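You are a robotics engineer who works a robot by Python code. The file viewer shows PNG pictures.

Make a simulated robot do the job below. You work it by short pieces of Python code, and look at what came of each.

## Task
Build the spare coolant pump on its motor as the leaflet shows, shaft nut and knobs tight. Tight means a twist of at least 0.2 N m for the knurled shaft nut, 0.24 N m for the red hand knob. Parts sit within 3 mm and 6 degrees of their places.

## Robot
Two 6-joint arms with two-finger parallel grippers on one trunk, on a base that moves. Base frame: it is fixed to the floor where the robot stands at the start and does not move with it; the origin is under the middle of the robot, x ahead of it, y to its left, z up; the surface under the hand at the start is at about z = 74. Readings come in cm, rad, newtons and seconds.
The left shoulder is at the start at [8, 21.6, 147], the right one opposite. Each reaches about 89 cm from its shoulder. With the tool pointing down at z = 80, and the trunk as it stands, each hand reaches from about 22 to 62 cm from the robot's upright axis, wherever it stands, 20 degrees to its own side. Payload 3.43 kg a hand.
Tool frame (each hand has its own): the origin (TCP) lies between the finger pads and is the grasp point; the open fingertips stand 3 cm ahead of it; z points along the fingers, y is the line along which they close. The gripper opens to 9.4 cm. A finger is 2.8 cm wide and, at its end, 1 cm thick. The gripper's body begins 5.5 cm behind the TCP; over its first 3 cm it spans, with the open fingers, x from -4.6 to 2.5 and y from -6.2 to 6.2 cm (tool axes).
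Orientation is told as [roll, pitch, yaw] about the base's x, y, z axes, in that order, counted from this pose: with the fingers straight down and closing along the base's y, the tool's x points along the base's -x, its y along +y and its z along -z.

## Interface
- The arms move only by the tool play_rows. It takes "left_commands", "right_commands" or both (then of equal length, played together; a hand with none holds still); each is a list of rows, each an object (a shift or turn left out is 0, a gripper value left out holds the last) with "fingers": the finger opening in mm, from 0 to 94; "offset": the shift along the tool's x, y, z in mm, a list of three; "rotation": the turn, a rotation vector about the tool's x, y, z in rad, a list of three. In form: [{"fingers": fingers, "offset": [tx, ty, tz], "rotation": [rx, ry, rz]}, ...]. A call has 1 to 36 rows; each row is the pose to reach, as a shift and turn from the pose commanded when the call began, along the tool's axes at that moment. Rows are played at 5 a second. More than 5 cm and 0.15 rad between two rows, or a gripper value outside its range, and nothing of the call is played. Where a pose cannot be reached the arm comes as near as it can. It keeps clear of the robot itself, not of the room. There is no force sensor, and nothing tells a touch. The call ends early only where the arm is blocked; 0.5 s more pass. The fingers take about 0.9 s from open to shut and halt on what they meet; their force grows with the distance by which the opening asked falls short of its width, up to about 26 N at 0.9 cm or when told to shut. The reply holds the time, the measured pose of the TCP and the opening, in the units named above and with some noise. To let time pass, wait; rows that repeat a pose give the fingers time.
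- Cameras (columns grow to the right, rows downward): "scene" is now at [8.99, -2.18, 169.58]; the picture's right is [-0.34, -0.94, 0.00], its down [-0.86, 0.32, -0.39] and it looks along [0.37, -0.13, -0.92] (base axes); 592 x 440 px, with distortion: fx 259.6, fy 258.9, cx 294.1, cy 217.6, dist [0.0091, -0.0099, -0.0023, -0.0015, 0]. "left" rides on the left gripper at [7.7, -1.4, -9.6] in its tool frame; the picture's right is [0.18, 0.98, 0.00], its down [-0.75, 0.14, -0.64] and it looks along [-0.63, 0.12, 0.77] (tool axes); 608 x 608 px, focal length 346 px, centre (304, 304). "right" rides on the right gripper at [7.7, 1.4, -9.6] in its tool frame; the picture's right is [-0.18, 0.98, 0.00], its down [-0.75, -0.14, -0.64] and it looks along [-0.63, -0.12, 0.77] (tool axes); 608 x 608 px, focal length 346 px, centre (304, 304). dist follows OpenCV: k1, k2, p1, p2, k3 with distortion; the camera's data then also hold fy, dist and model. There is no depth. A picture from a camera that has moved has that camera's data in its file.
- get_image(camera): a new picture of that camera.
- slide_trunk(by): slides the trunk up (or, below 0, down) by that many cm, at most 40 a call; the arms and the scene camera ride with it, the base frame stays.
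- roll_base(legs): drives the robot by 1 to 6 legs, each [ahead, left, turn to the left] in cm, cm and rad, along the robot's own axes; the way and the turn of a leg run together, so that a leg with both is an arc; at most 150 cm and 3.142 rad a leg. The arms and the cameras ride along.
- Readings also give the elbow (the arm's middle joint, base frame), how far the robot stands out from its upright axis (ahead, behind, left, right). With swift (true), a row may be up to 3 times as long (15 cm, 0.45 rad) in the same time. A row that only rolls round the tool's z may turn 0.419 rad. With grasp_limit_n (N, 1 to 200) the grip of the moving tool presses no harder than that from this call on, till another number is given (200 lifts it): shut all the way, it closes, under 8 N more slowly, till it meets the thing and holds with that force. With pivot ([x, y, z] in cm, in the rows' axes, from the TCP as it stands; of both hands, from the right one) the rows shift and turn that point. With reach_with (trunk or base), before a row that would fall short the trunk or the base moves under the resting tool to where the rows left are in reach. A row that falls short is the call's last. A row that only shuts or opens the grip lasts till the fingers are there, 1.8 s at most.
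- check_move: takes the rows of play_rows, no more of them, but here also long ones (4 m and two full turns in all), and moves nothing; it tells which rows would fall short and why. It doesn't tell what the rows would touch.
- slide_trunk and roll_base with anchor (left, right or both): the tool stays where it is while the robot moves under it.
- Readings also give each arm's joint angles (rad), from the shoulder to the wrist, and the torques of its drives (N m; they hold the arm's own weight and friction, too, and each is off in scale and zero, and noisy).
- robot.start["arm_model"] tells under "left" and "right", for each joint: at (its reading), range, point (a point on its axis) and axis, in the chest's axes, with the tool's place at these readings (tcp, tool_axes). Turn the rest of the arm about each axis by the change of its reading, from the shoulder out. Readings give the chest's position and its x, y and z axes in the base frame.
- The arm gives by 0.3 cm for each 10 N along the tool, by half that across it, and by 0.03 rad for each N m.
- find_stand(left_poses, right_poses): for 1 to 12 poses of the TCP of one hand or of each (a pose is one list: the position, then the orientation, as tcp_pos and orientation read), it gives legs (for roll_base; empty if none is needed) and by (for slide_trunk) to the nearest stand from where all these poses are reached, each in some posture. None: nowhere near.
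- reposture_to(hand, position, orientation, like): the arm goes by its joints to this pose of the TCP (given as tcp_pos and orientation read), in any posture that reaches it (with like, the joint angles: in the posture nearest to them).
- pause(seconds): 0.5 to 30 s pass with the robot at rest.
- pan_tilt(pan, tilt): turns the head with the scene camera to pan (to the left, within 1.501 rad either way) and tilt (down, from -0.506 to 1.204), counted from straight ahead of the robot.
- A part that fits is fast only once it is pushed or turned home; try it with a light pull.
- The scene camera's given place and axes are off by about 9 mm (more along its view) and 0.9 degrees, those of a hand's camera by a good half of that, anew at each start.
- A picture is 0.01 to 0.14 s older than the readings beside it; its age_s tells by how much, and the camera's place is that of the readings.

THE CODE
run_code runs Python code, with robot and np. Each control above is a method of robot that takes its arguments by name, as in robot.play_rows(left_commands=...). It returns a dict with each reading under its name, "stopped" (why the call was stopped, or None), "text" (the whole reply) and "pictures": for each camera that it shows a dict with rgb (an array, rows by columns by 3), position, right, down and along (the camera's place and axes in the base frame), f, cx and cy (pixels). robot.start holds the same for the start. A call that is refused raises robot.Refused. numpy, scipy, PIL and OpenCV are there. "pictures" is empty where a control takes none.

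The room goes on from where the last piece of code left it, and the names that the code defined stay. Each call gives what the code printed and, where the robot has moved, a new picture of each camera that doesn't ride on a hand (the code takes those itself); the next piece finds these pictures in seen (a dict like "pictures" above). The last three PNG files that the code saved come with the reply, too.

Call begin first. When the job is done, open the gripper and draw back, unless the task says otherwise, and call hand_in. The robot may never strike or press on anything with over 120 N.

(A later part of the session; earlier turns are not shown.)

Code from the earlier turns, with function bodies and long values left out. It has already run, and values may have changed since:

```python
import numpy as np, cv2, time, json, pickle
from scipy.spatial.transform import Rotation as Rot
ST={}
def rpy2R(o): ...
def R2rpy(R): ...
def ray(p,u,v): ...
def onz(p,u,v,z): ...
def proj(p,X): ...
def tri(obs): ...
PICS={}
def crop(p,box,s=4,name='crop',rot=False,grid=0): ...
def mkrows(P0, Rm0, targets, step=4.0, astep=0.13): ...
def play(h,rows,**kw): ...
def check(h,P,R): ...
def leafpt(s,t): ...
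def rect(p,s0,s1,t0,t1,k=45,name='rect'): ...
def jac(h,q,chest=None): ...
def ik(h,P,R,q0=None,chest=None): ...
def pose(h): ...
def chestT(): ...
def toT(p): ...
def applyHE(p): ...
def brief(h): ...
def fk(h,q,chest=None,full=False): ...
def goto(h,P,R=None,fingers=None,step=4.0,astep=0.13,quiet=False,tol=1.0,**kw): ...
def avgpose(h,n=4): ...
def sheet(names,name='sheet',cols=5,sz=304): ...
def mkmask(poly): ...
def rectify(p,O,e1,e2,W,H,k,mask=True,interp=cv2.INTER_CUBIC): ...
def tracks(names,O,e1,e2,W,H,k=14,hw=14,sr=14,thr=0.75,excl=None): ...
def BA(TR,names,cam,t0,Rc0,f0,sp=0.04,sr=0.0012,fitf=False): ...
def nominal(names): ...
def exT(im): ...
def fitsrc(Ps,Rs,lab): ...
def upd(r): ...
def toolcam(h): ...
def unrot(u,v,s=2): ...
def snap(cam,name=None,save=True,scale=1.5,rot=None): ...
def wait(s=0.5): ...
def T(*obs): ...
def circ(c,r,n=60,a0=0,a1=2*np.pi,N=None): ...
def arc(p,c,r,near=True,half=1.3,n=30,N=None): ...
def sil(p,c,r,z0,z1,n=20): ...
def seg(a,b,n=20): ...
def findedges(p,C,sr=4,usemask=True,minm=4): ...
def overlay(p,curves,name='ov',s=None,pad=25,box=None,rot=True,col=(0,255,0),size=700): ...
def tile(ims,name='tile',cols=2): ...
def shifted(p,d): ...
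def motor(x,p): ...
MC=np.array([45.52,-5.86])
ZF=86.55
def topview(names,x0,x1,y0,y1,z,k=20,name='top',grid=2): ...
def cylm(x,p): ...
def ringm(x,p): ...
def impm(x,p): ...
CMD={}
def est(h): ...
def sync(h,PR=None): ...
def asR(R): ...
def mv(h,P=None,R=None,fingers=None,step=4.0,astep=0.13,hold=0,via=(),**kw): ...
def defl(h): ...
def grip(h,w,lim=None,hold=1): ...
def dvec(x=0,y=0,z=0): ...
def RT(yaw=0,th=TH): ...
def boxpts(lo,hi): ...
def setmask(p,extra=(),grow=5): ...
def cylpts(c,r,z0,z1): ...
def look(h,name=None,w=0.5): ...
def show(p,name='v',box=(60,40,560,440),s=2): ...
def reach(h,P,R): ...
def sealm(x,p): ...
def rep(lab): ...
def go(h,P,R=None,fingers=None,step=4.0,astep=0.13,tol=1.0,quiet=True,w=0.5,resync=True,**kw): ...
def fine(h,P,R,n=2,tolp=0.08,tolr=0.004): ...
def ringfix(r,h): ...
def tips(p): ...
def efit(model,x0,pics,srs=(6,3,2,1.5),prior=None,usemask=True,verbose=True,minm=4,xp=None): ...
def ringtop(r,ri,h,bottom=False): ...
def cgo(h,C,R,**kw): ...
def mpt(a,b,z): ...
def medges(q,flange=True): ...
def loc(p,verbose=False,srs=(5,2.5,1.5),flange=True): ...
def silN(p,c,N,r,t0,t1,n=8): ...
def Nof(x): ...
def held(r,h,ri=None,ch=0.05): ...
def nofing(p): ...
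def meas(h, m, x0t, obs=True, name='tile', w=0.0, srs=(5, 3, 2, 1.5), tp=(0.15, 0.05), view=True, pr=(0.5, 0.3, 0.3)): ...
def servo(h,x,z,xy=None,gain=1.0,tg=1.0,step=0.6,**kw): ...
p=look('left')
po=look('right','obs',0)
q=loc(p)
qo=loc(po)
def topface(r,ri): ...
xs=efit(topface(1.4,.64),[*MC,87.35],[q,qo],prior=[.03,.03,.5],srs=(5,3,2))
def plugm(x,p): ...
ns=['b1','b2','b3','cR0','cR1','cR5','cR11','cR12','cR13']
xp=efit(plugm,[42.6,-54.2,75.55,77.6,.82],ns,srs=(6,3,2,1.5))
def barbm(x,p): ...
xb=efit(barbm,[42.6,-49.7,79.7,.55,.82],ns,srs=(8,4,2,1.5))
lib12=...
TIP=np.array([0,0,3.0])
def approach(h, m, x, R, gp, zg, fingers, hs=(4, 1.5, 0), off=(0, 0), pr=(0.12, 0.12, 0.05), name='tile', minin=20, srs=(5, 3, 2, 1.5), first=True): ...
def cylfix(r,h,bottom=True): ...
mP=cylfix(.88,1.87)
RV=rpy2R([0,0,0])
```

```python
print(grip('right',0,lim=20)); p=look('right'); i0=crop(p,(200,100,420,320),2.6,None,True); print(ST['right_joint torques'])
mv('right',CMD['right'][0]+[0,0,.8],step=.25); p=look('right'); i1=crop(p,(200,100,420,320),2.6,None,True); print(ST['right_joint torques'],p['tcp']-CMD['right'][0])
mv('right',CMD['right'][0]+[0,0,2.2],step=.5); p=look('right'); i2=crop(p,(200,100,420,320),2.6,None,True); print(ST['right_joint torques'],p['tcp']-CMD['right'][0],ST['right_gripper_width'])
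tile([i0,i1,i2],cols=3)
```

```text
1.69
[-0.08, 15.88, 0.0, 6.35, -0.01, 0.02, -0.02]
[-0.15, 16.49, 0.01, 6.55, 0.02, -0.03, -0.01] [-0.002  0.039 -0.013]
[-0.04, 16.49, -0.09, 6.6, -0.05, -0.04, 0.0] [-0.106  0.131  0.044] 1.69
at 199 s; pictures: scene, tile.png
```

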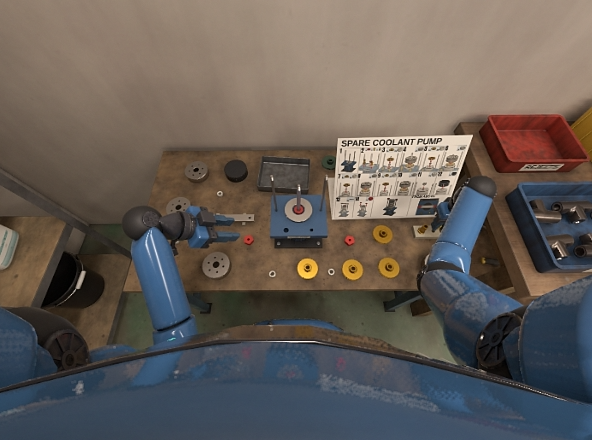

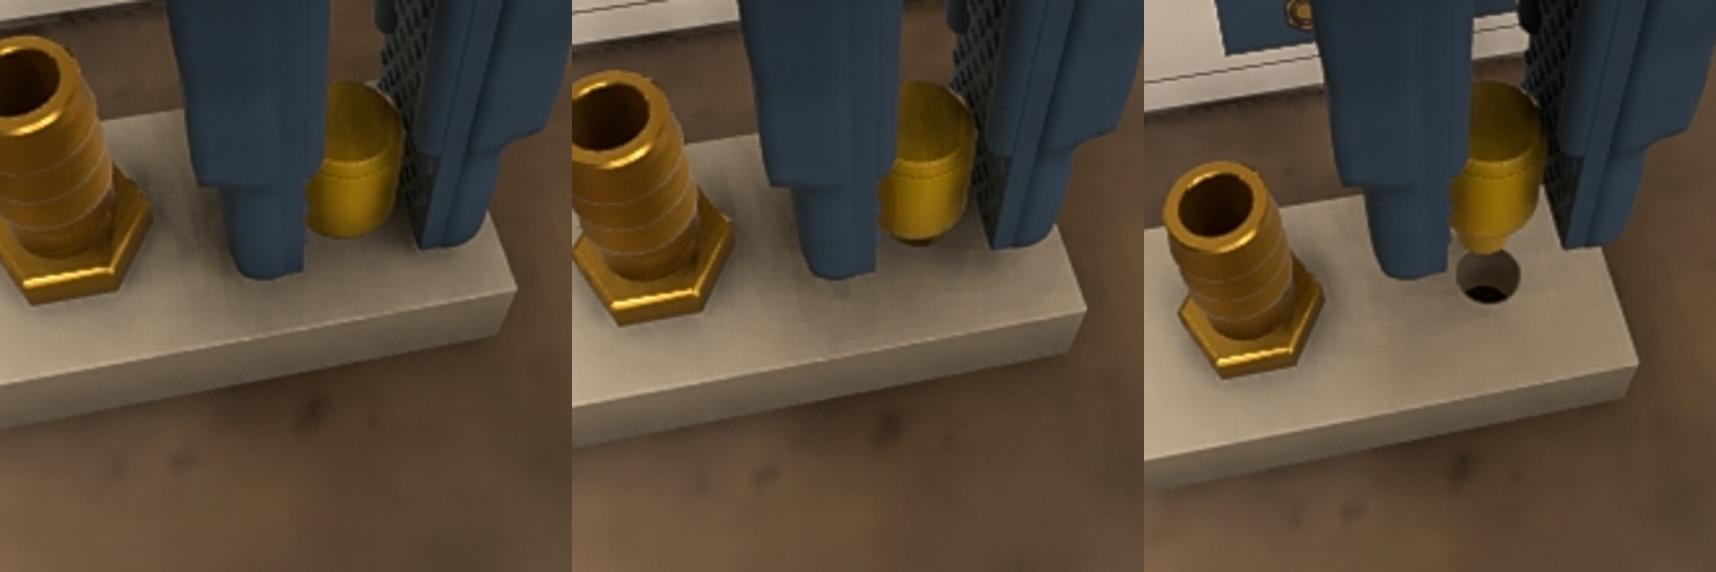

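```python
HP=mpt(-7.012,-4.002,ZF); HB=mpt(-7.012,3.985,ZF)
print(reach('right',HP+[0,0,7],RV),reach('right',HB+[0,0,8],RV))
upd(robot.slide_trunk(by=4)); wait()
go('right',[38,-48,93],RV,w=0); go('right',[37.5,-22,94],RV,w=0,resync=False); go('right',HP+[0,0,6.5],RV,step=2.5)
go('left',[35,10,93],[0,-0.75,-1.3])
p=look('right'); po=look('left','obs',0); show(p,'v'); show(po,'o')
```

```text
(array([-0.4 ,  0.16,  0.  ,  1.89,  0.  , -2.05,  0.4 ]), -0.04) (array([-0.57,  0.26,  0.  ,  1.78,  0.  , -2.04,  0.57]), -0.03)
at 208 s; pictures: scene, v.png, o.png
```

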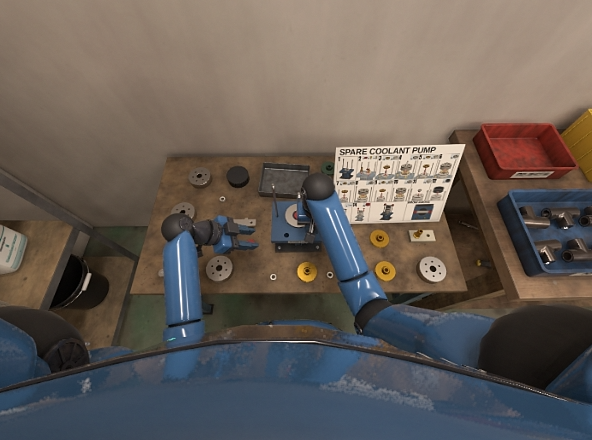

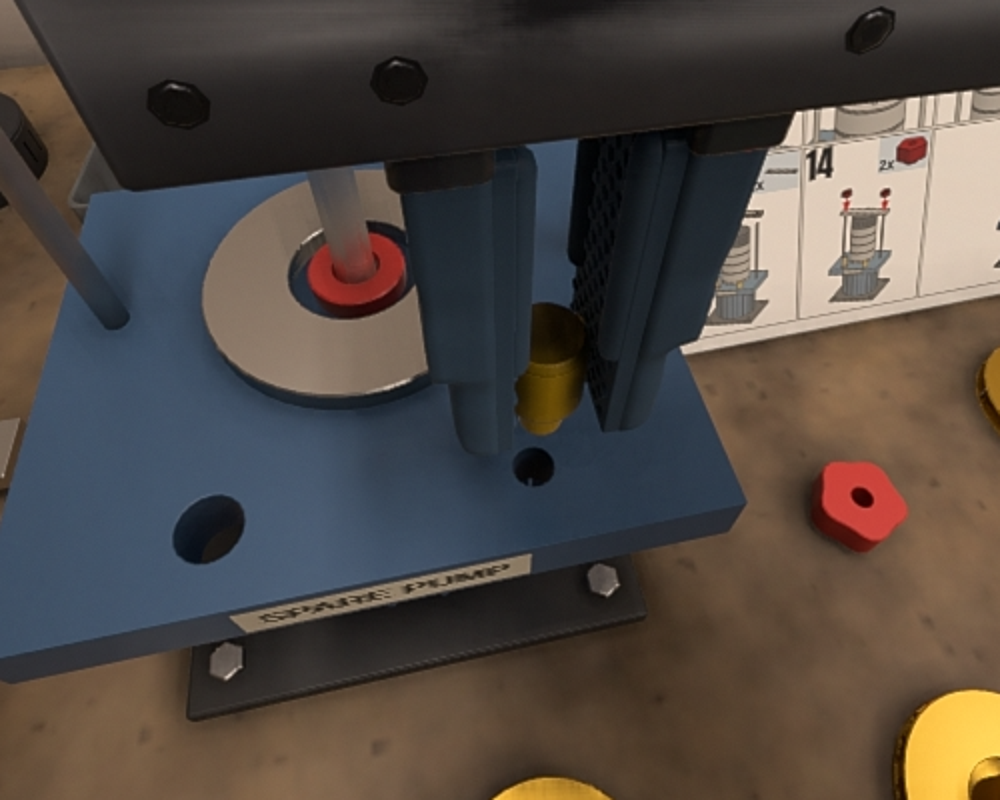

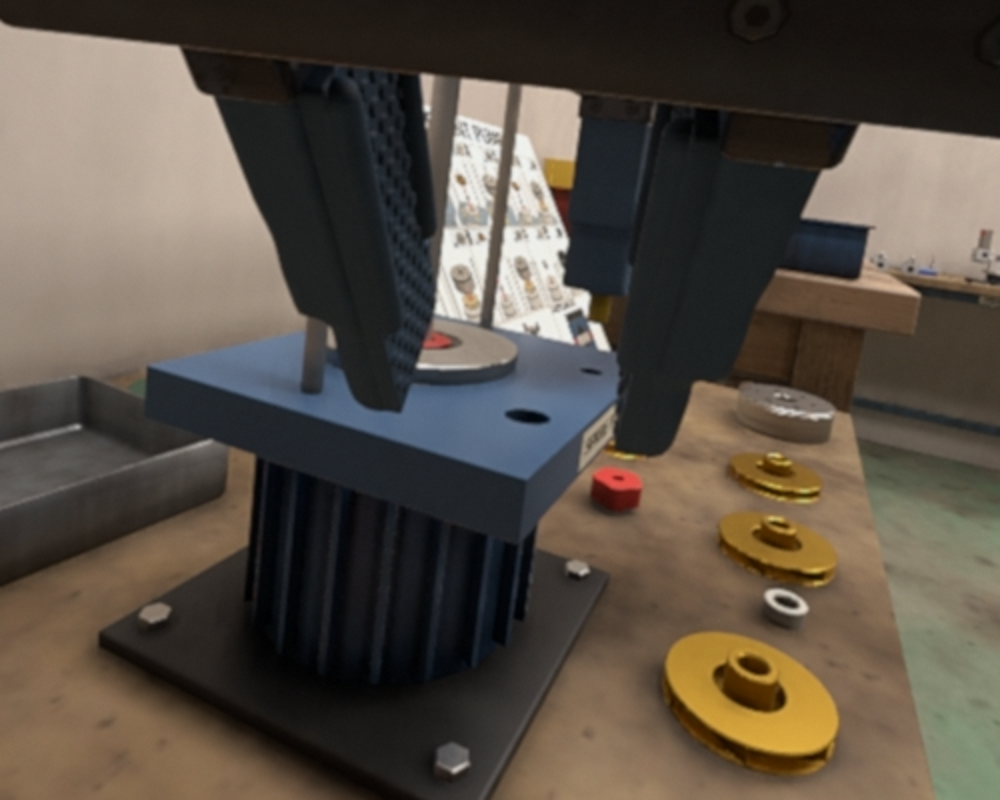

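```python
grip('left',94,lim=200)
p=look('right'); po=look('left','obs',0); q=loc(p,True); qo=loc(po,True)
def pegm0(x,p):
    c=np.array(x[:3]); N=Nof(x); r,rp,L=x[5:8]
    o=silN(p,c,N,rp,-L+.25,-.1,8)+[arc(p,c-N*(L-.1),rp-.03,True,1.3,14,N=N),arc(p,c,r,True,1.35,20,N=N)]
    if p['cam']=='right': o+=[arc(p,c+N*1.87,r,False,1.3,20,N=N)]+silN(p,c,N,r,.1,1.7)
    return o
c0=q['tcp']+q['R']@[0,0,3.32]; print(c0)
xx=efit(pegm0,np.r_[c0,0,0,.86,.48,1.4],[q,qo],prior=[.2,.2,.1,.02,.02,.05,.1,.3],srs=(4,3,2,1.5))
tile([overlay(a,pegm0(xx,a)+[circ(HP,.52,20)],name=None,size=700) for a in(q,qo)]); print(xx[:3]-HP)
```

```text
fit [-0.041  0.01   0.017 -0.     0.     0.002] n 119 inl 118 med 0.13
fit [-0.02  -0.072  0.126  0.     0.    -0.   ] n 248 inl 216 med 0.34
[ 38.625 -10.024  90.057]
fit [ 38.576 -10.027  90.264   0.001  -0.003   0.846   0.506   1.361] n 90 inl 73 med 0.23
[ 0.06  -0.151  3.714]
at 210 s; pictures: scene, tile.png
```

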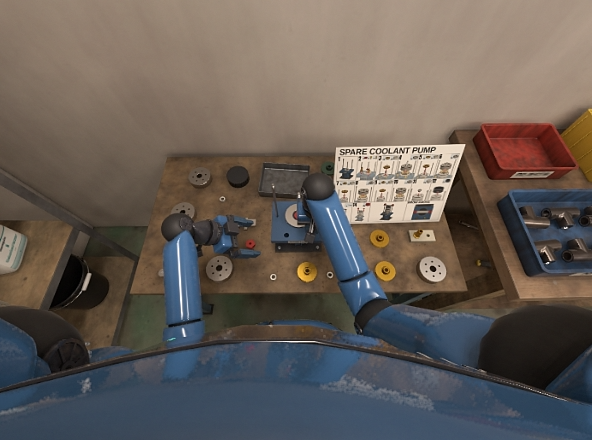

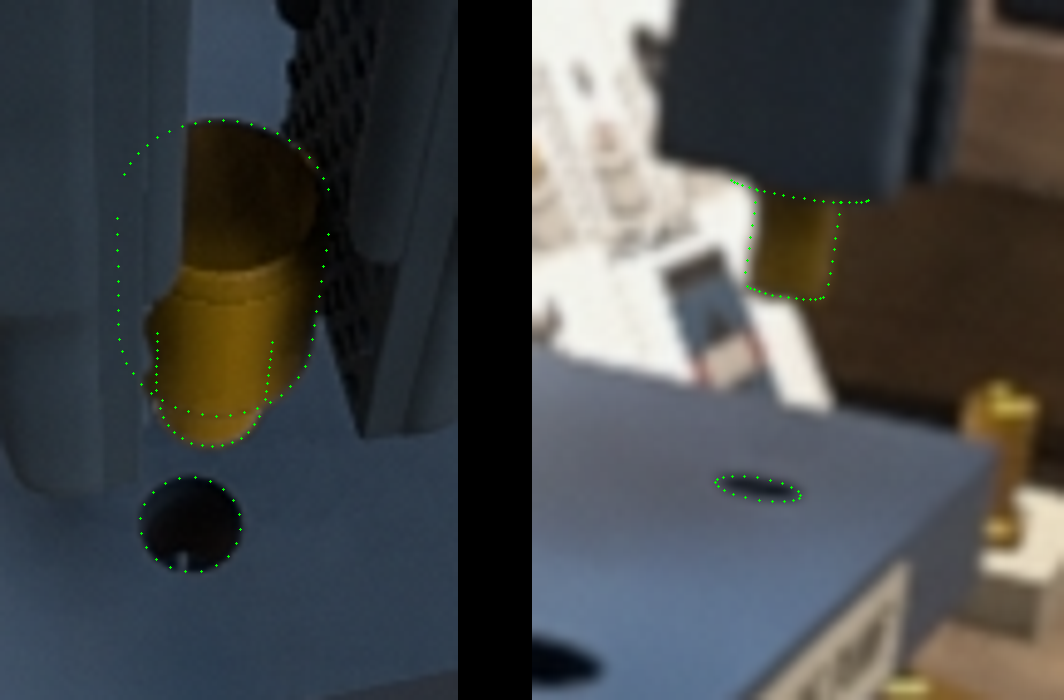

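```python
lib13=r'''
HP=mpt(-7.012,-4.002,ZF); HB=mpt(-7.012,3.985,ZF)
_medges0=medges
HOLES={'P':True,'B':True}
def medges(q,flange=True):
    Cs=_medges0(q,flange)
    if flange:
        if HOLES['P']: Cs.append(circ(HP,.52,20))
        if HOLES['B']: Cs.append(circ(HB,.819,28))
    return Cs
def meas(h,m,x0t,obs=True,name='tile',w=0.5,srs=(4,3,2,1.5),tp=(.15,.05),view=True,pr=(.5,.3,.3),ref=None,fing=False,extra=()):
    ref=MC if ref is None else np.array(ref[:2])
    p=look(h,w=w); q=loc(p); c=q['tcp']+q['R']@x0t[0]; N=q['R']@x0t[1]; x0=np.r_[c,N[:2]/N[2]]; pics=[setmask(dict(q),grow=1) if fing else nofing(q)]
    x=efit(m,x0,pics,srs=srs,prior=list(pr)+list(tp),verbose=False)
    if obs:
        qo=loc(look('right' if h=='left' else 'left','obs',0)); pics.append(qo); x=efit(m,x,pics,srs=(3,2,1.5),prior=list(pr)+list(tp),xp=x0,verbose=False)
    xt=(q['R'].T@(x[:3]-q['tcp']),q['R'].T@Nof(x))
    print('off',(x[:2]-ref).round(2),'z %.2f'%x[2],'tilt',x[3:5].round(3),'inl',efit.inl,'/',efit.n,'| tool',xt[0].round(2),'w',ST[h+'_gripper_width'],'| defl',(q['tcp']-CMD[h][0]).round(2),'loc',q['inl'],q['dx'][:3].round(2),'tq',ST[h+'_joint torques'][:2],ST[h+'_joint torques'][3:])
    meas.ims=[overlay(a,m(x,a)+list(extra),name=None,size=600,pad=35) for a in pics]
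    if view: tile(meas.ims,name)
    meas.q=q; meas.pics=pics; return x,xt
'''
exec(lib13); open('lib13.py','w').write(lib13)
def pegm(x,p):
    c=np.array(x[:3]); N=Nof(x); r,rp,L=.86,.5,1.25
    o=[arc(p,c-N*(L-.1),rp-.03,True,1.3,14,N=N)]
    if p['cam']=='right': o+=[arc(p,c+N*1.9,r,False,1.3,20,N=N),arc(p,c,r,True,1.35,20,N=N)]+silN(p,c,N,r,.1,1.7)
    else: o+=silN(p,c,N,rp,-L+.25,-.2,12)
    return o
xt=(np.array([0,0,3.25]),np.array([0,0,-1.]))
x,xt=meas('right',pegm,xt,ref=HP,fing=True,tp=(.01,.01),pr=(.2,.2,.1),view=False)
for i in range(3):
    servo('right',x,ZF+1.25+.35,xy=HP[:2],tg=.7 if i==0 else 0,gain=1 if i==0 else .8); x,xt=meas('right',pegm,xt,ref=HP,fing=True,tp=(.01,.01),pr=(.2,.2,.1),extra=[circ(HP,.52,20)])
    if np.linalg.norm(x[:2]-HP[:2])<.035: break
```

```text
off [ 0.06 -0.14] z 90.15 tilt [ 0.001 -0.004] inl 49 / 72 | tool [0.05 0.01 3.22] w 1.69 | defl [ 0.1  -0.16  0.32] loc 165 [-0.04  0.01  0.01] tq [-0.16, 11.11] [6.63, 0.0, -0.02, -0.01]
off [ 0.13 -0.04] z 88.09 tilt [ 0.004 -0.005] inl 43 / 75 | tool [-0.04 -0.01  3.27] w 1.69 | defl [ 0.15 -0.2   0.31] loc 133 [-0.06  0.    0.01] tq [-0.05, 11.07] [6.74, -0.01, -0.03, 0.0]
off [ 0.   -0.05] z 88.14 tilt [ 0.008 -0.006] inl 41 / 76 | tool [-0.04 -0.    3.28] w 1.69 | defl [ 0.12 -0.24  0.3 ] loc 133 [ 0.05 -0.05  0.01] tq [-0.11, 11.17] [6.57, 0.01, -0.04, -0.01]
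off [-0.01  0.06] z 88.13 tilt [ 0.012 -0.007] inl 33 / 76 | tool [-0.01  0.01  3.25] w 1.69 | defl [ 0.14 -0.18  0.26] loc 133 [ 0.07 -0.03 -0.01] tq [-0.05, 10.78] [6.8, 0.01, -0.04, -0.01]
at 214 s; pictures: scene, tile.png
```

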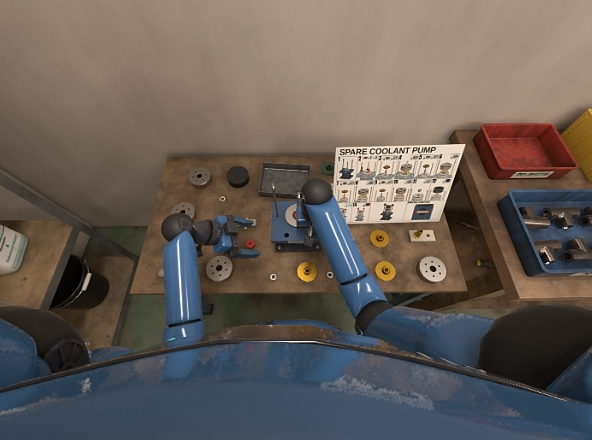

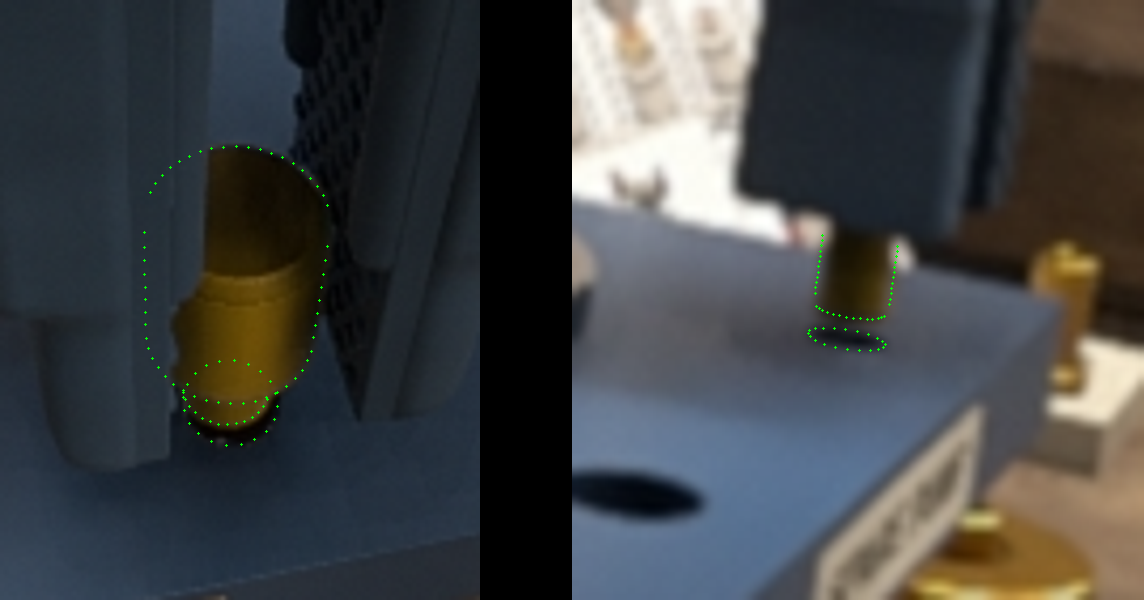

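```python
HOLES['P']=False
mv('right',CMD['right'][0]+[0,-.03,-.65],step=.15); x,xt=meas('right',pegm,xt,ref=HP,fing=True,tp=(.01,.01),pr=(.1,.1,.05),extra=[circ(HP,.52,20)],name='t1')
if x[2]<87.62:
    mv('right',CMD['right'][0]+[0,0,-.55],step=.15); x,xt=meas('right',pegm,xt,ref=HP,fing=True,tp=(.01,.01),pr=(.1,.1,.05),extra=[circ(HP,.52,20)],name='t2')
```

```text
off [-0.   -0.01] z 87.59 tilt [ 0.015 -0.006] inl 42 / 76 | tool [0.01 0.01 3.22] w 1.69 | defl [ 0.17 -0.23  0.33] loc 116 [ 0.05 -0.03  0.02] tq [-0.36, 10.16] [6.27, 0.19, -0.2, 0.02]
off [-0.01 -0.03] z 87.12 tilt [ 0.012 -0.006] inl 39 / 58 | tool [ 0.01 -0.01  3.22] w 1.69 | defl [ 0.15 -0.23  0.42] loc 110 [-0.04 -0.06  0.05] tq [-0.63, 8.46] [5.09, 0.32, -0.38, -0.01]
at 217 s; pictures: scene, t1.png, t2.png
```

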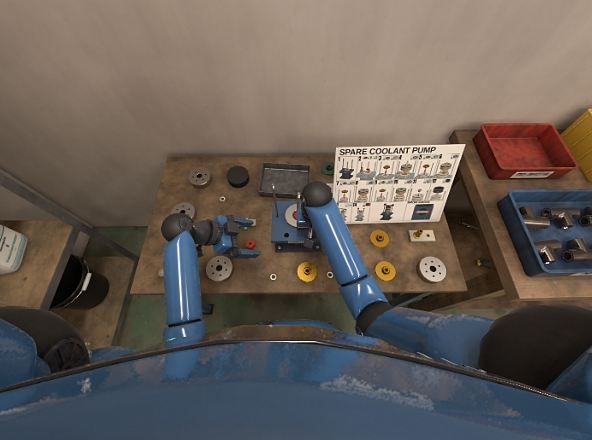

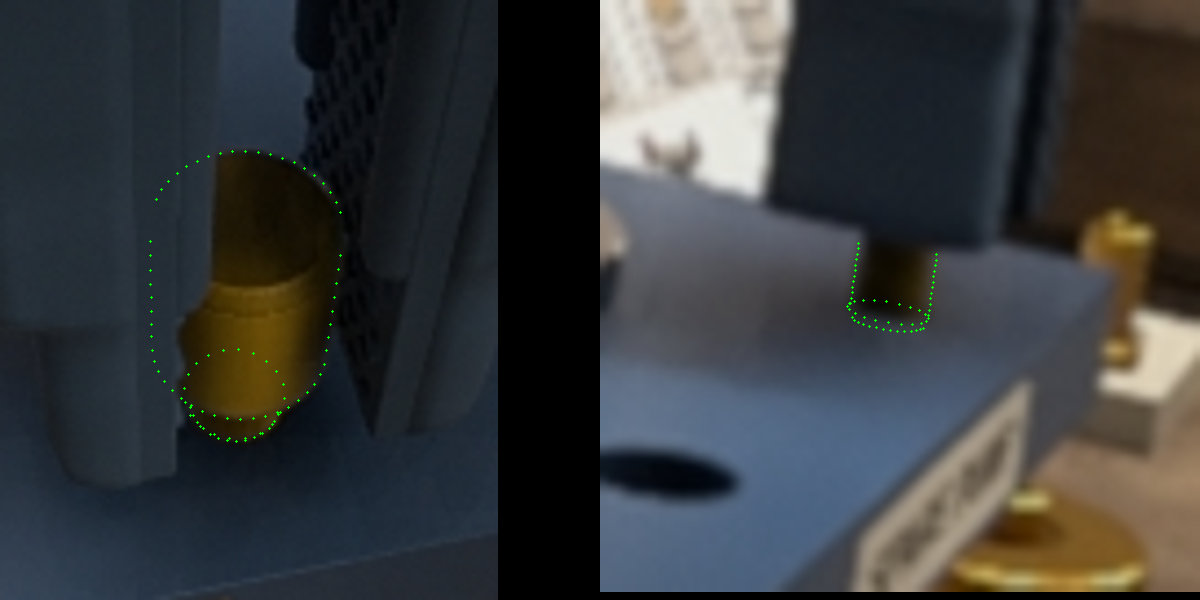

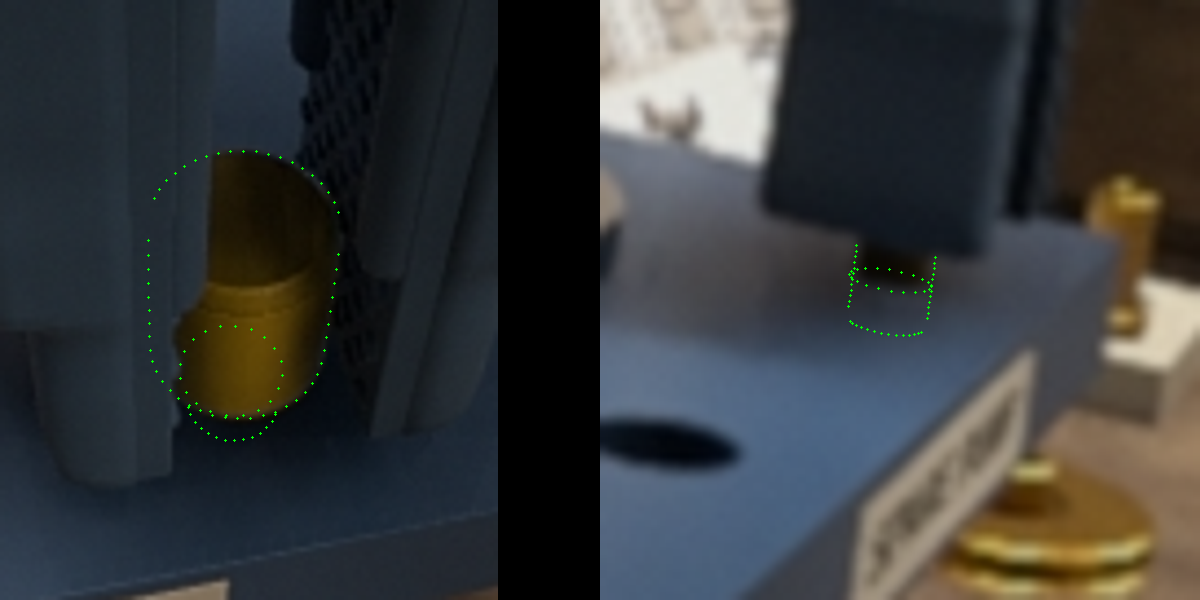

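```python
lib14=r'''
def tq(h): return np.array(ST[h+'_joint torques'],float)
def tq0(h,n=3):
    o=[]
    for i in range(n): wait(); o.append(tq(h))
    return np.mean(o,0)
def force(h,t0,pt=TIP,t=None):
    # force of the world on the tool (N), acting at the tool point pt
    q=ST[h+'_joint angles']; J=jac(h,q); P,R=fk(h,q); r=R@pt
    Jv=(J[:3]+np.cross(J[3:].T,r).T)/100; Jv[:,2]=0
    sg=np.array([.25,.35,1,.25,.08,.08,.04]); d=-((tq(h) if t is None else t)-t0)
    return np.linalg.lstsq(Jv.T/sg[:,None],d/sg,rcond=None)[0].round(1)
'''
exec(lib14); open('lib14.py','w').write(lib14)
T0=np.array([-.08,11.0,0,6.7,0,-.035,-.01]); print(force('right',T0))
def pegm2(x,p):
    c=np.array(x[:3]); N=Nof(x); r=.86
    return [arc(p,c+N*1.9,r,False,1.3,20,N=N),arc(p,c,r,True,1.35,20,N=N)]+silN(p,c,N,r,.1,1.7)
for i in range(5):
    mv('right',CMD['right'][0]+[0,0,-.25],step=.13); x,xt=meas('right',pegm2,xt,ref=HP,fing=True,tp=(.005,.005),pr=(.02,.02,.1),obs=False,view=False); F=force('right',T0); print('   F',F,'tipz',(meas.q['tcp']+meas.q['R']@TIP)[2].round(2))
    if F[2]>15: break
po=look('left','obs',0); qo=loc(po); tile([meas.ims[0],overlay(qo,[circ(HP,.86,20)],name=None,size=600,pad=35)])
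```

```text
[ 1.9 -0.7  4.3]
off [-0.01 -0.04] z 87.05 tilt [ 0.011 -0.006] inl 22 / 25 | tool [ 0.01 -0.02  3.22] w 1.69 | defl [ 0.15 -0.23  0.59] loc 111 [-0.05 -0.04  0.04] tq [-0.75, 7.72] [4.31, 0.36, -0.25, -0.01]
   F [ 1.4 -1.1  7.1] tipz 87.27
off [-0.01 -0.04] z 86.95 tilt [ 0.01  -0.008] inl 22 / 24 | tool [ 0.01 -0.02  3.22] w 1.69 | defl [ 0.14 -0.24  0.74] loc 108 [-0.05 -0.08 -0.  ] tq [-0.15, 6.44] [3.42, -0.01, -0.18, -0.01]
   F [ 0.5  0.2 10.3] tipz 87.17
off [-0.   -0.03] z 86.60 tilt [ 0.01  -0.005] inl 22 / 24 | tool [ 0.   -0.02  3.21] w 1.69 | defl [ 0.15 -0.22  0.64] loc 106 [-0.06 -0.06  0.01] tq [-0.76, 6.59] [3.71, 0.42, -0.18, 0.0]
   F [ 1.3 -1.4  9.6] tipz 86.81
off [ 0.   -0.03] z 86.48 tilt [ 0.01  -0.005] inl 21 / 24 | tool [ 0.   -0.02  3.21] w 1.69 | defl [ 0.15 -0.22  0.77] loc 105 [ 0.02 -0.04  0.1 ] tq [-0.95, 5.76] [2.78, 0.44, -0.1, -0.01]
   F [ 1.  -1.7 12.5] tipz 86.69
off [ 0.01 -0.03] z 86.46 tilt [ 0.008 -0.004] inl 21 / 24 | tool [-0.   -0.02  3.2 ] w 1.69 | defl [ 0.15 -0.21  0.98] loc 103 [ 0.02 -0.04  0.09] tq [-0.93, 3.95] [1.11, 0.53, 0.07, 0.01]
   F [ 0.3 -2.3 18.2] tipz 86.66
at 223 s; pictures: scene, tile.png
```

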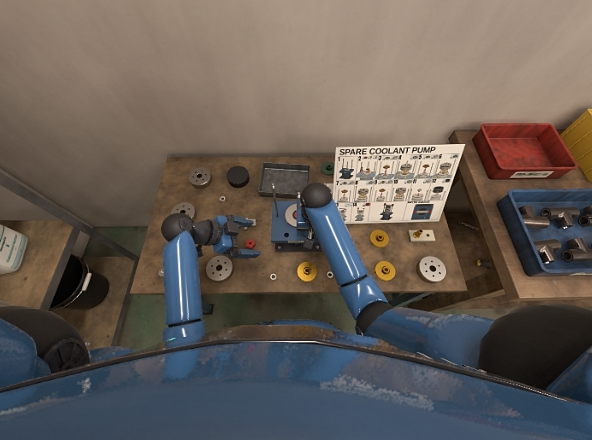

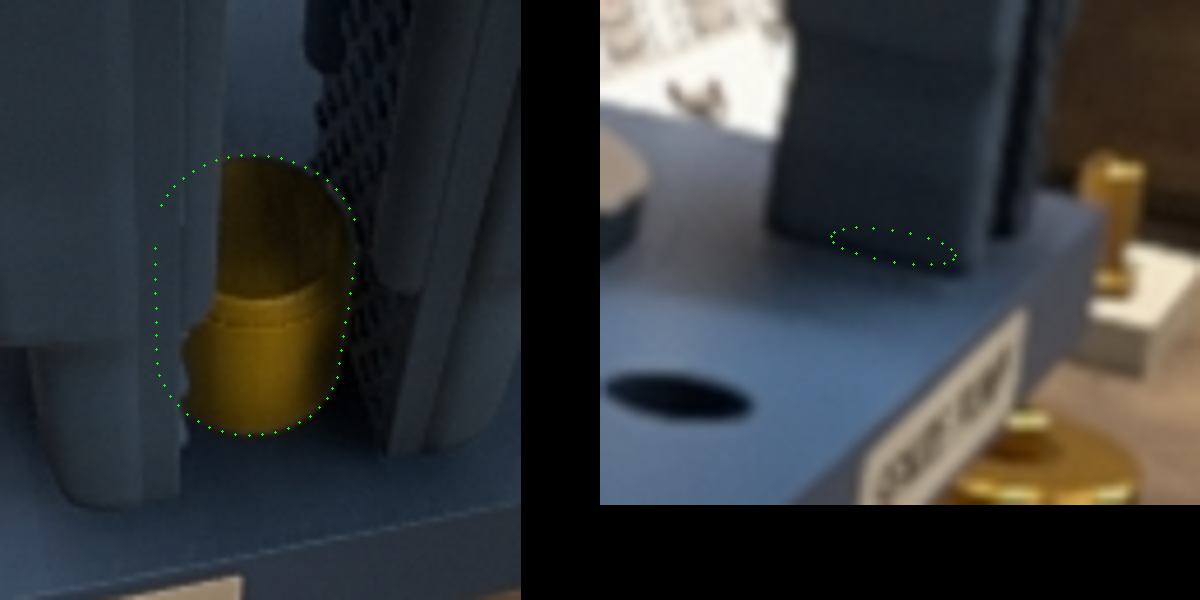

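```python
mv('right',CMD['right'][0]+[0,0,-.84*-1],step=.2); x,xt=meas('right',pegm2,xt,ref=HP,fing=True,tp=(.005,.005),pr=(.02,.02,.1),obs=False,view=False); print('   F',force('right',T0))
mv('right',CMD['right'][0]+[0,0,-.75],step=.2); x,xt=meas('right',pegm2,xt,ref=HP,fing=True,tp=(.005,.005),pr=(.02,.02,.1),obs=False,view=False); print('   F',force('right',T0))
mv('right',CMD['right'][0]+[0,0,.55],step=.2); grip('right',36)
mv('right',CMD['right'][0]+[0,0,4],step=1.5)
p=look('right'); po=look('left','obs',0); q=loc(p); qo=loc(po)
xs=efit(cylfix(.86,1.9),HP,[q,qo],prior=[.1,.1,.3],srs=(3,2,1.5))
tile([overlay(a,cylfix(.86,1.9)(xs,a),name=None,size=600,pad=35) for a in(q,qo)])
```

```text
off [ 0.02 -0.04] z 86.46 tilt [ 0.012 -0.005] inl 21 / 25 | tool [-0.01 -0.02  3.2 ] w 1.69 | defl [ 0.16 -0.22  0.15] loc 104 [ 0.02 -0.08  0.09] tq [-0.28, 10.09] [6.62, 0.09, -0.7, 0.0]
   F [ 2.8  0.7 -1.6]
off [ 0.02 -0.03] z 86.46 tilt [ 0.008 -0.004] inl 21 / 24 | tool [-0.01 -0.02  3.2 ] w 1.69 | defl [ 0.15 -0.21  0.89] loc 102 [-0.02 -0.06  0.04] tq [-0.77, 4.88] [2.1, 0.42, -0.11, -0.03]
   F [ 0.9 -1.6 14.6]
fit [38.476 -9.882 86.605] n 110 inl 77 med 0.3
at 229 s; pictures: scene, tile.png
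```

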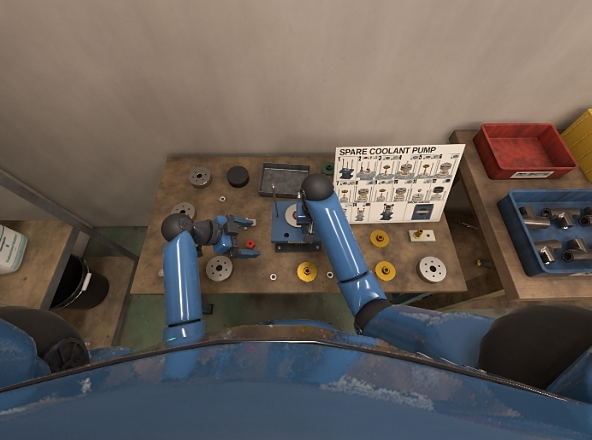

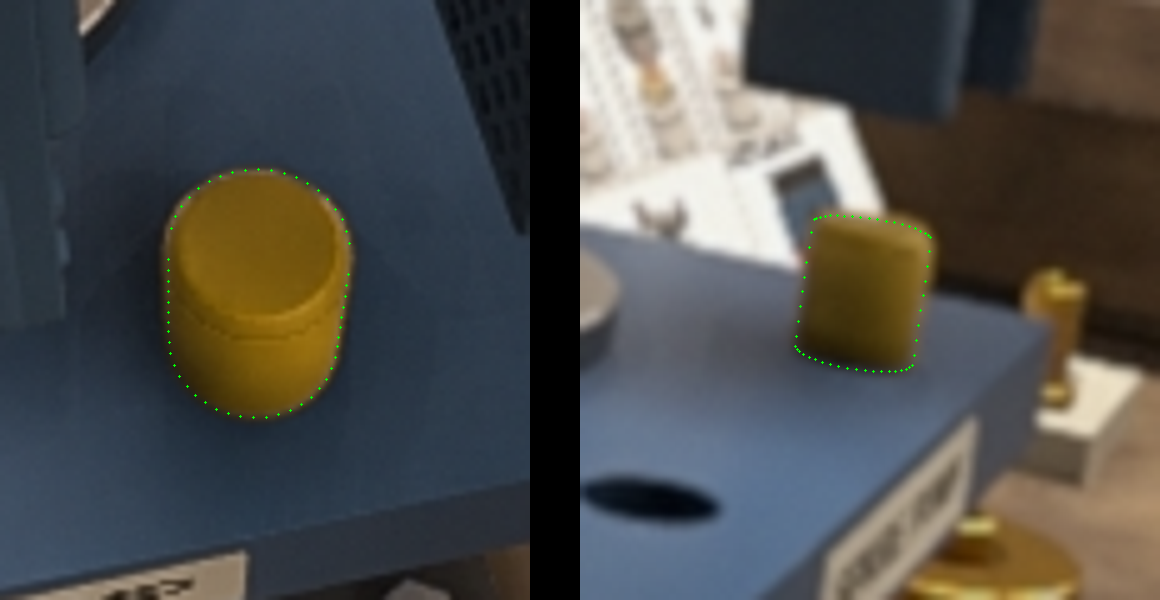

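```python
go('right',[37,-22,95],RV,w=0); go('right',[39,-46,92],rpy2R([0,0,.3]),w=0,resync=False,fingers=40)
def barbtop(x,p):
    c=np.array(x[:3]); return [circ(c,.53,24),arc(p,c-[0,0,.05],.78,False,1.5,16)]
RB=rpy2R([0,0,np.pi/6]); print(reach('right',[42.67,-49.7,79.7],RB))
x1=approach('right',barbtop,[42.67,-49.71,79.68],RB,TIP,76.7,40,hs=(5.5,3.5,0),minin=10,srs=(4,2,1.5))
```

```text
(array([ 0.55,  0.37,  0.  ,  1.02,  0.  , -1.39, -1.07]), 0.61)
dz 5.5 part [ 42.65 -49.64  79.69] inl 28 / 40 grip pt - goal [-0.2   0.08  0.02] rot [ 5. -3.  6.]
dz 3.5 part [ 42.66 -49.67  79.69] inl 25 / 37 grip pt - goal [ 0.03  0.09 -0.06] rot [-4. -2. -2.]
dz 0 part [ 42.63 -49.67  79.68] inl 29 / 36 grip pt - goal [ 0.01 -0.03  0.  ] rot [-3.  6. -2.]
at 238 s; pictures: scene, tile.png
```

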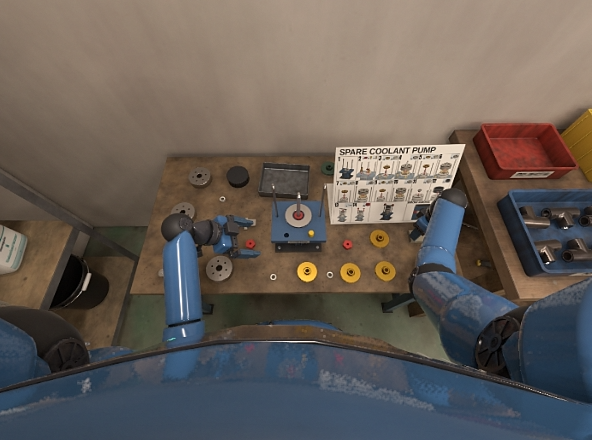

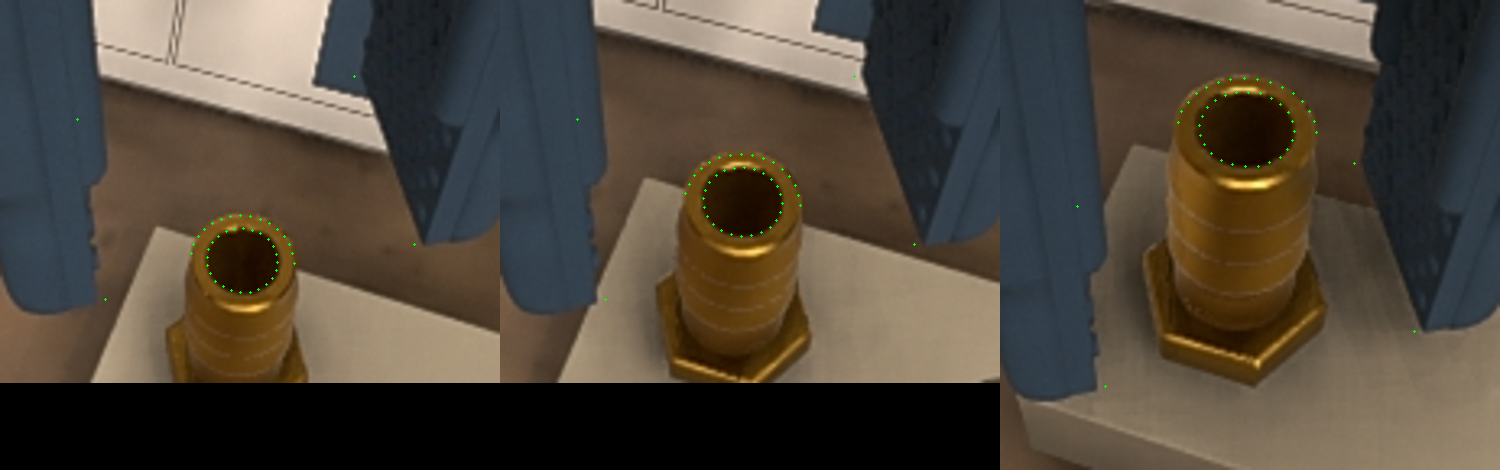

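```python
print(grip('right',0,lim=200)); p=look('right'); 
xg=efit(barbtop,x1,[nofing(p)],prior=[.1,.1,.05],srs=(4,2,1.5)); xtB=p['R'].T@(xg-[0,0,4.0]-p['tcp']); print(xtB)
mv('right',CMD['right'][0]+[0,0,2.4],step=.4); p=look('right'); i2=crop(p,(200,100,420,320),2.6,None,True)
go('left',[35.5,14,93],[0,-0.75,-1.3])
go('right',[39,-46,94],rpy2R([0,0,.3]),w=0); go('right',[37,-22,96],RV,w=0,resync=False); go('right',[37,-2,95.5],RV,resync=False); go('right',HB+[0,0,7.2],RV,step=2)
p=look('right'); po=look('left','obs',0); q=loc(p,True); qo=loc(po,True); c0=q['tcp']+q['R']@xtB
tile([i2]+[overlay(a,[circ(c0,1.3,6),circ(c0-[0,0,1.3],.8,20),circ(HB,.82,20),circ(c0+[0,0,4],.53,20)],name=None,size=600) for a in(q,qo)],cols=3)
```

```text
1.57
fit [ 42.567 -49.721  79.667] n 19 inl 14 med 0.27
[ 0.107 -0.015  4.089]
fit [ 0.001 -0.045 -0.023 -0.003  0.     0.   ] n 114 inl 107 med 0.15
fit [-0.047 -0.005  0.131  0.001  0.    -0.   ] n 288 inl 242 med 0.38
at 251 s; pictures: scene, tile.png
```

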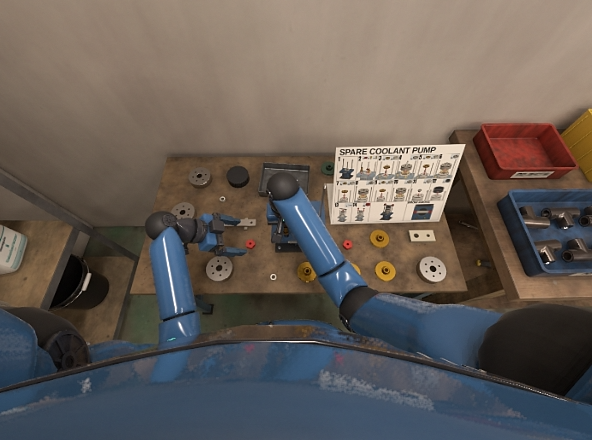

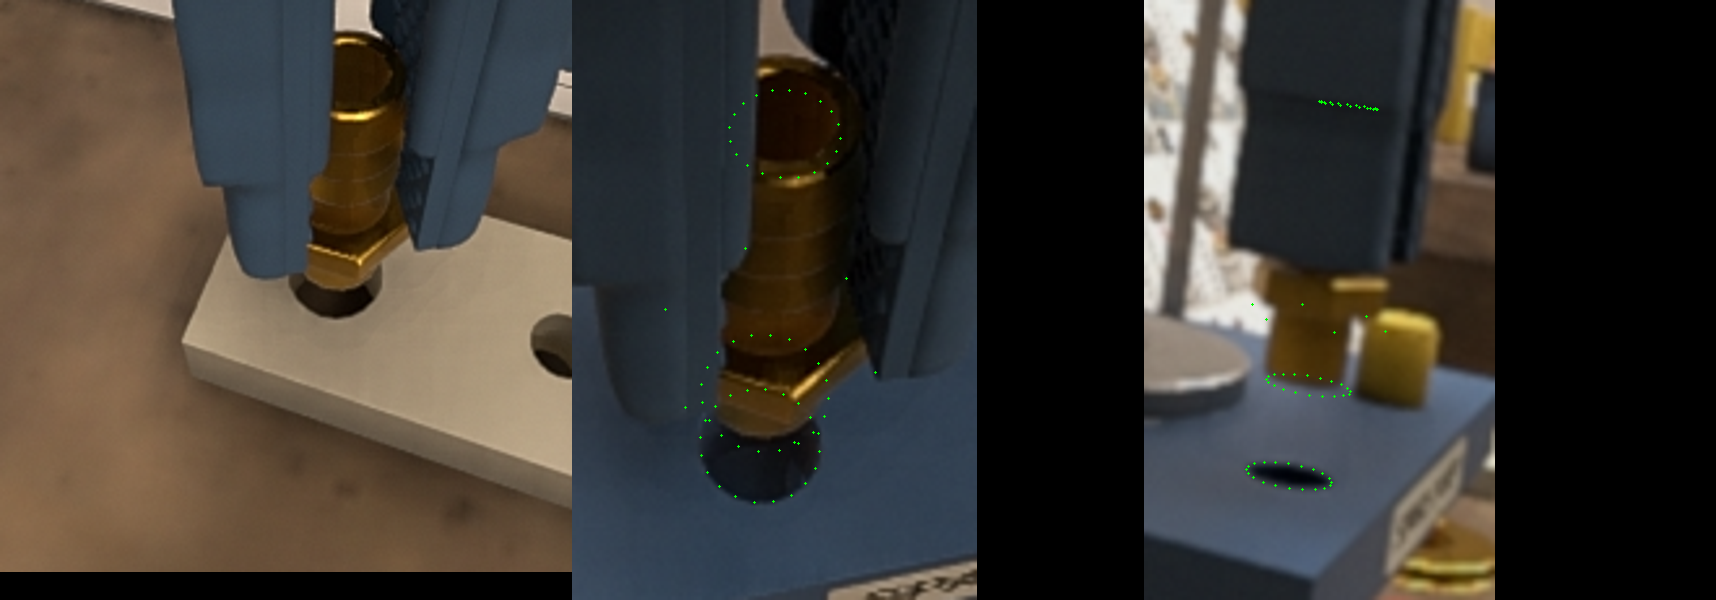

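```python
def barbm(x,p):
    c=np.array(x[:3]); N=Nof(x); rp,L=.79,1.2
    o=[arc(p,c-N*(L-.1),rp-.02,True,1.1,16,N=N)]
    if p['cam']=='right': o+=[circ(c+N*3.98,.53,30,N=N)]
    else: o+=silN(p,c,N,rp,-L+.2,-.15,12)
    return o
xt=(np.array([0.0,0,4.02]),np.array([0,0,-1.])); kw=dict(ref=HB,fing=True,tp=(.006,.006),pr=(.15,.05,.1),extra=[circ(HB,.82,24)])
HOLES['B']=False
x,xt=meas('right',barbm,xt,name='t1',w=0,**kw)
for i in range(3):
    xt=(xt[0],np.array([0,0,-1.]))
    servo('right',x,ZF+1.2+.35,xy=HB[:2],tg=.7 if i==0 else 0,gain=1 if i==0 else .6); x,xt=meas('right',barbm,xt,name='t2',**kw)
    if np.linalg.norm(x[:2]-HB[:2])<.04: break
T0=tq0('right'); print(T0)
```

```text
off [-0.05  0.04] z 89.61 tilt [-0.001 -0.001] inl 43 / 61 | tool [ 0.02 -0.    4.14] w 1.57 | defl [-0.02  0.04  0.  ] loc 83 [-0.   -0.06 -0.02] tq [-0.07, 13.38] [6.8, 0.0, -0.04, -0.02]
off [-0.07  0.01] z 88.23 tilt [-0.001 -0.002] inl 41 / 58 | tool [ 0.01 -0.01  4.12] w 1.57 | defl [-0.11  0.04  0.11] loc 71 [-0.08 -0.   -0.01] tq [-0.16, 12.97] [6.95, -0.01, -0.06, 0.0]
off [ 0.12 -0.01] z 88.12 tilt [ 0.004 -0.002] inl 28 / 56 | tool [-0.05 -0.03  4.08] w 1.57 | defl [-0.02  0.05  0.09] loc 72 [ 0.03 -0.01 -0.04] tq [-0.2, 13.05] [6.79, 0.01, -0.03, 0.0]
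off [ 0.01 -0.02] z 88.08 tilt [ 0.002 -0.001] inl 27 / 54 | tool [-0.06 -0.05  4.08] w 1.57 | defl [-0.07  0.06  0.06] loc 69 [-0.03  0.03  0.01] tq [-0.05, 13.33] [6.85, -0.02, -0.06, -0.02]
[-0.127 13.167  0.03   6.813  0.003 -0.05  -0.007]
at 256 s; pictures: scene, t1.png, t2.png
```

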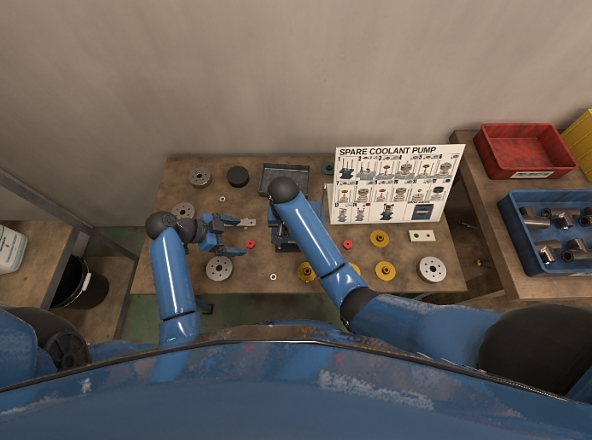

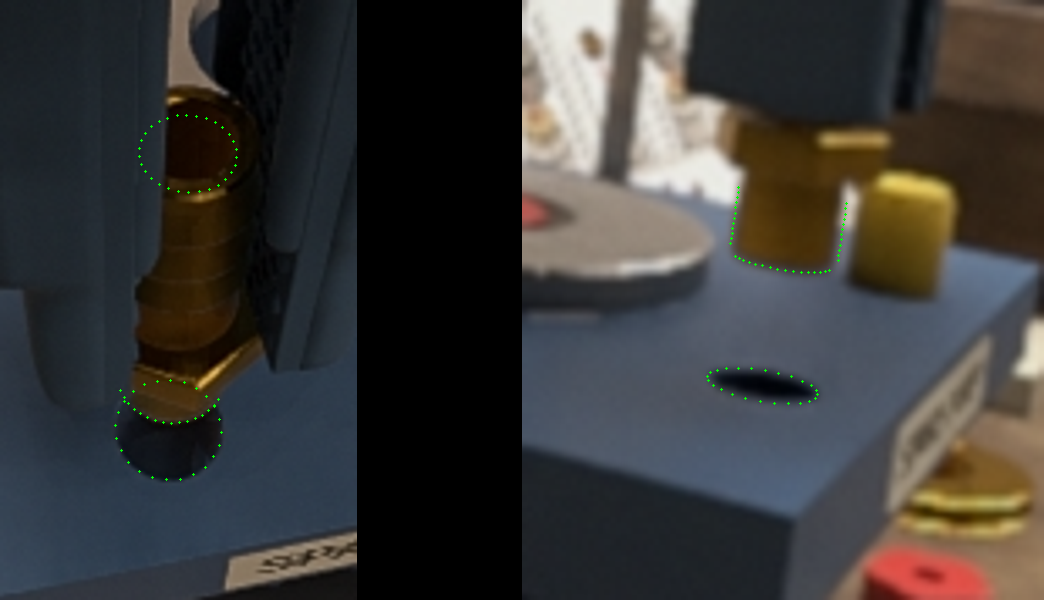

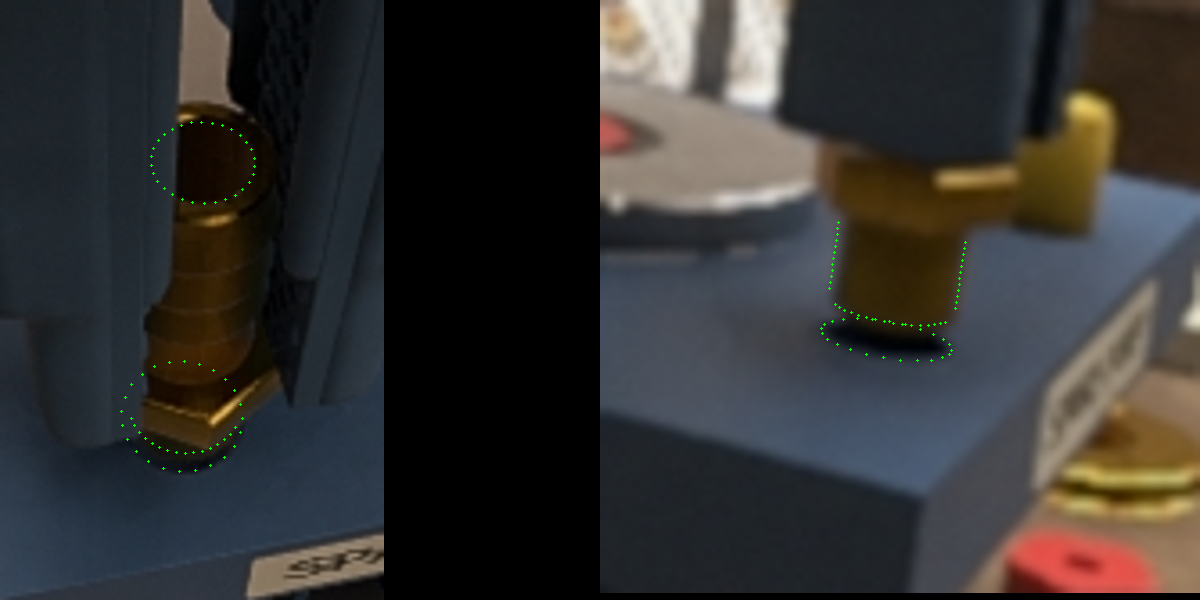

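```python
def push(h,T0,dz,n,Fmax,pt=TIP,first=(0,0),lat=0.0):
    F=np.zeros(3)
    for i in range(n):
        d=np.r_[np.array(first) if i==0 else np.clip(lat*F[:2]*0.015*(np.abs(F[:2])>2),-.06,.06),-dz]
        mv(h,CMD[h][0]+d,step=abs(dz)/2+1e-3); q=loc(look(h)); F=force(h,T0,pt); print('  pt',(q['tcp']+q['R']@pt).round(2),'F',F,'defl',(q['tcp']-CMD[h][0]).round(2),'w',ST[h+'_gripper_width'])
        if (F[2]>Fmax if dz>0 else F[2]<Fmax): break
    return q,F
q,F=push('right',T0,.3,4,9,pt=np.array([0,0,4.12]),first=(.05,-.02))
qo=loc(look('left','obs',0)); tile([overlay(a,[circ(HB,.82,24),circ(HB+[0,0,1],.02,2)],name=None,size=600,pad=40) for a in(q,qo)])
```

```text
pt [38.4  -1.95 87.78] F [ 0.1 -0.  -0.3] defl [-0.16 -0.01  0.11] w 1.57
  pt [38.48 -1.92 87.43] F [0.5 0.3 0.1] defl [-0.09  0.01  0.06] w 1.57
  pt [38.49 -1.92 87.13] F [ 0.  -0.  -0.1] defl [-0.07  0.02  0.05] w 1.57
  pt [38.5  -1.92 86.86] F [ 0.1  0.  -0. ] defl [-0.06  0.02  0.08] w 1.57
at 260 s; pictures: scene, tile.png
```

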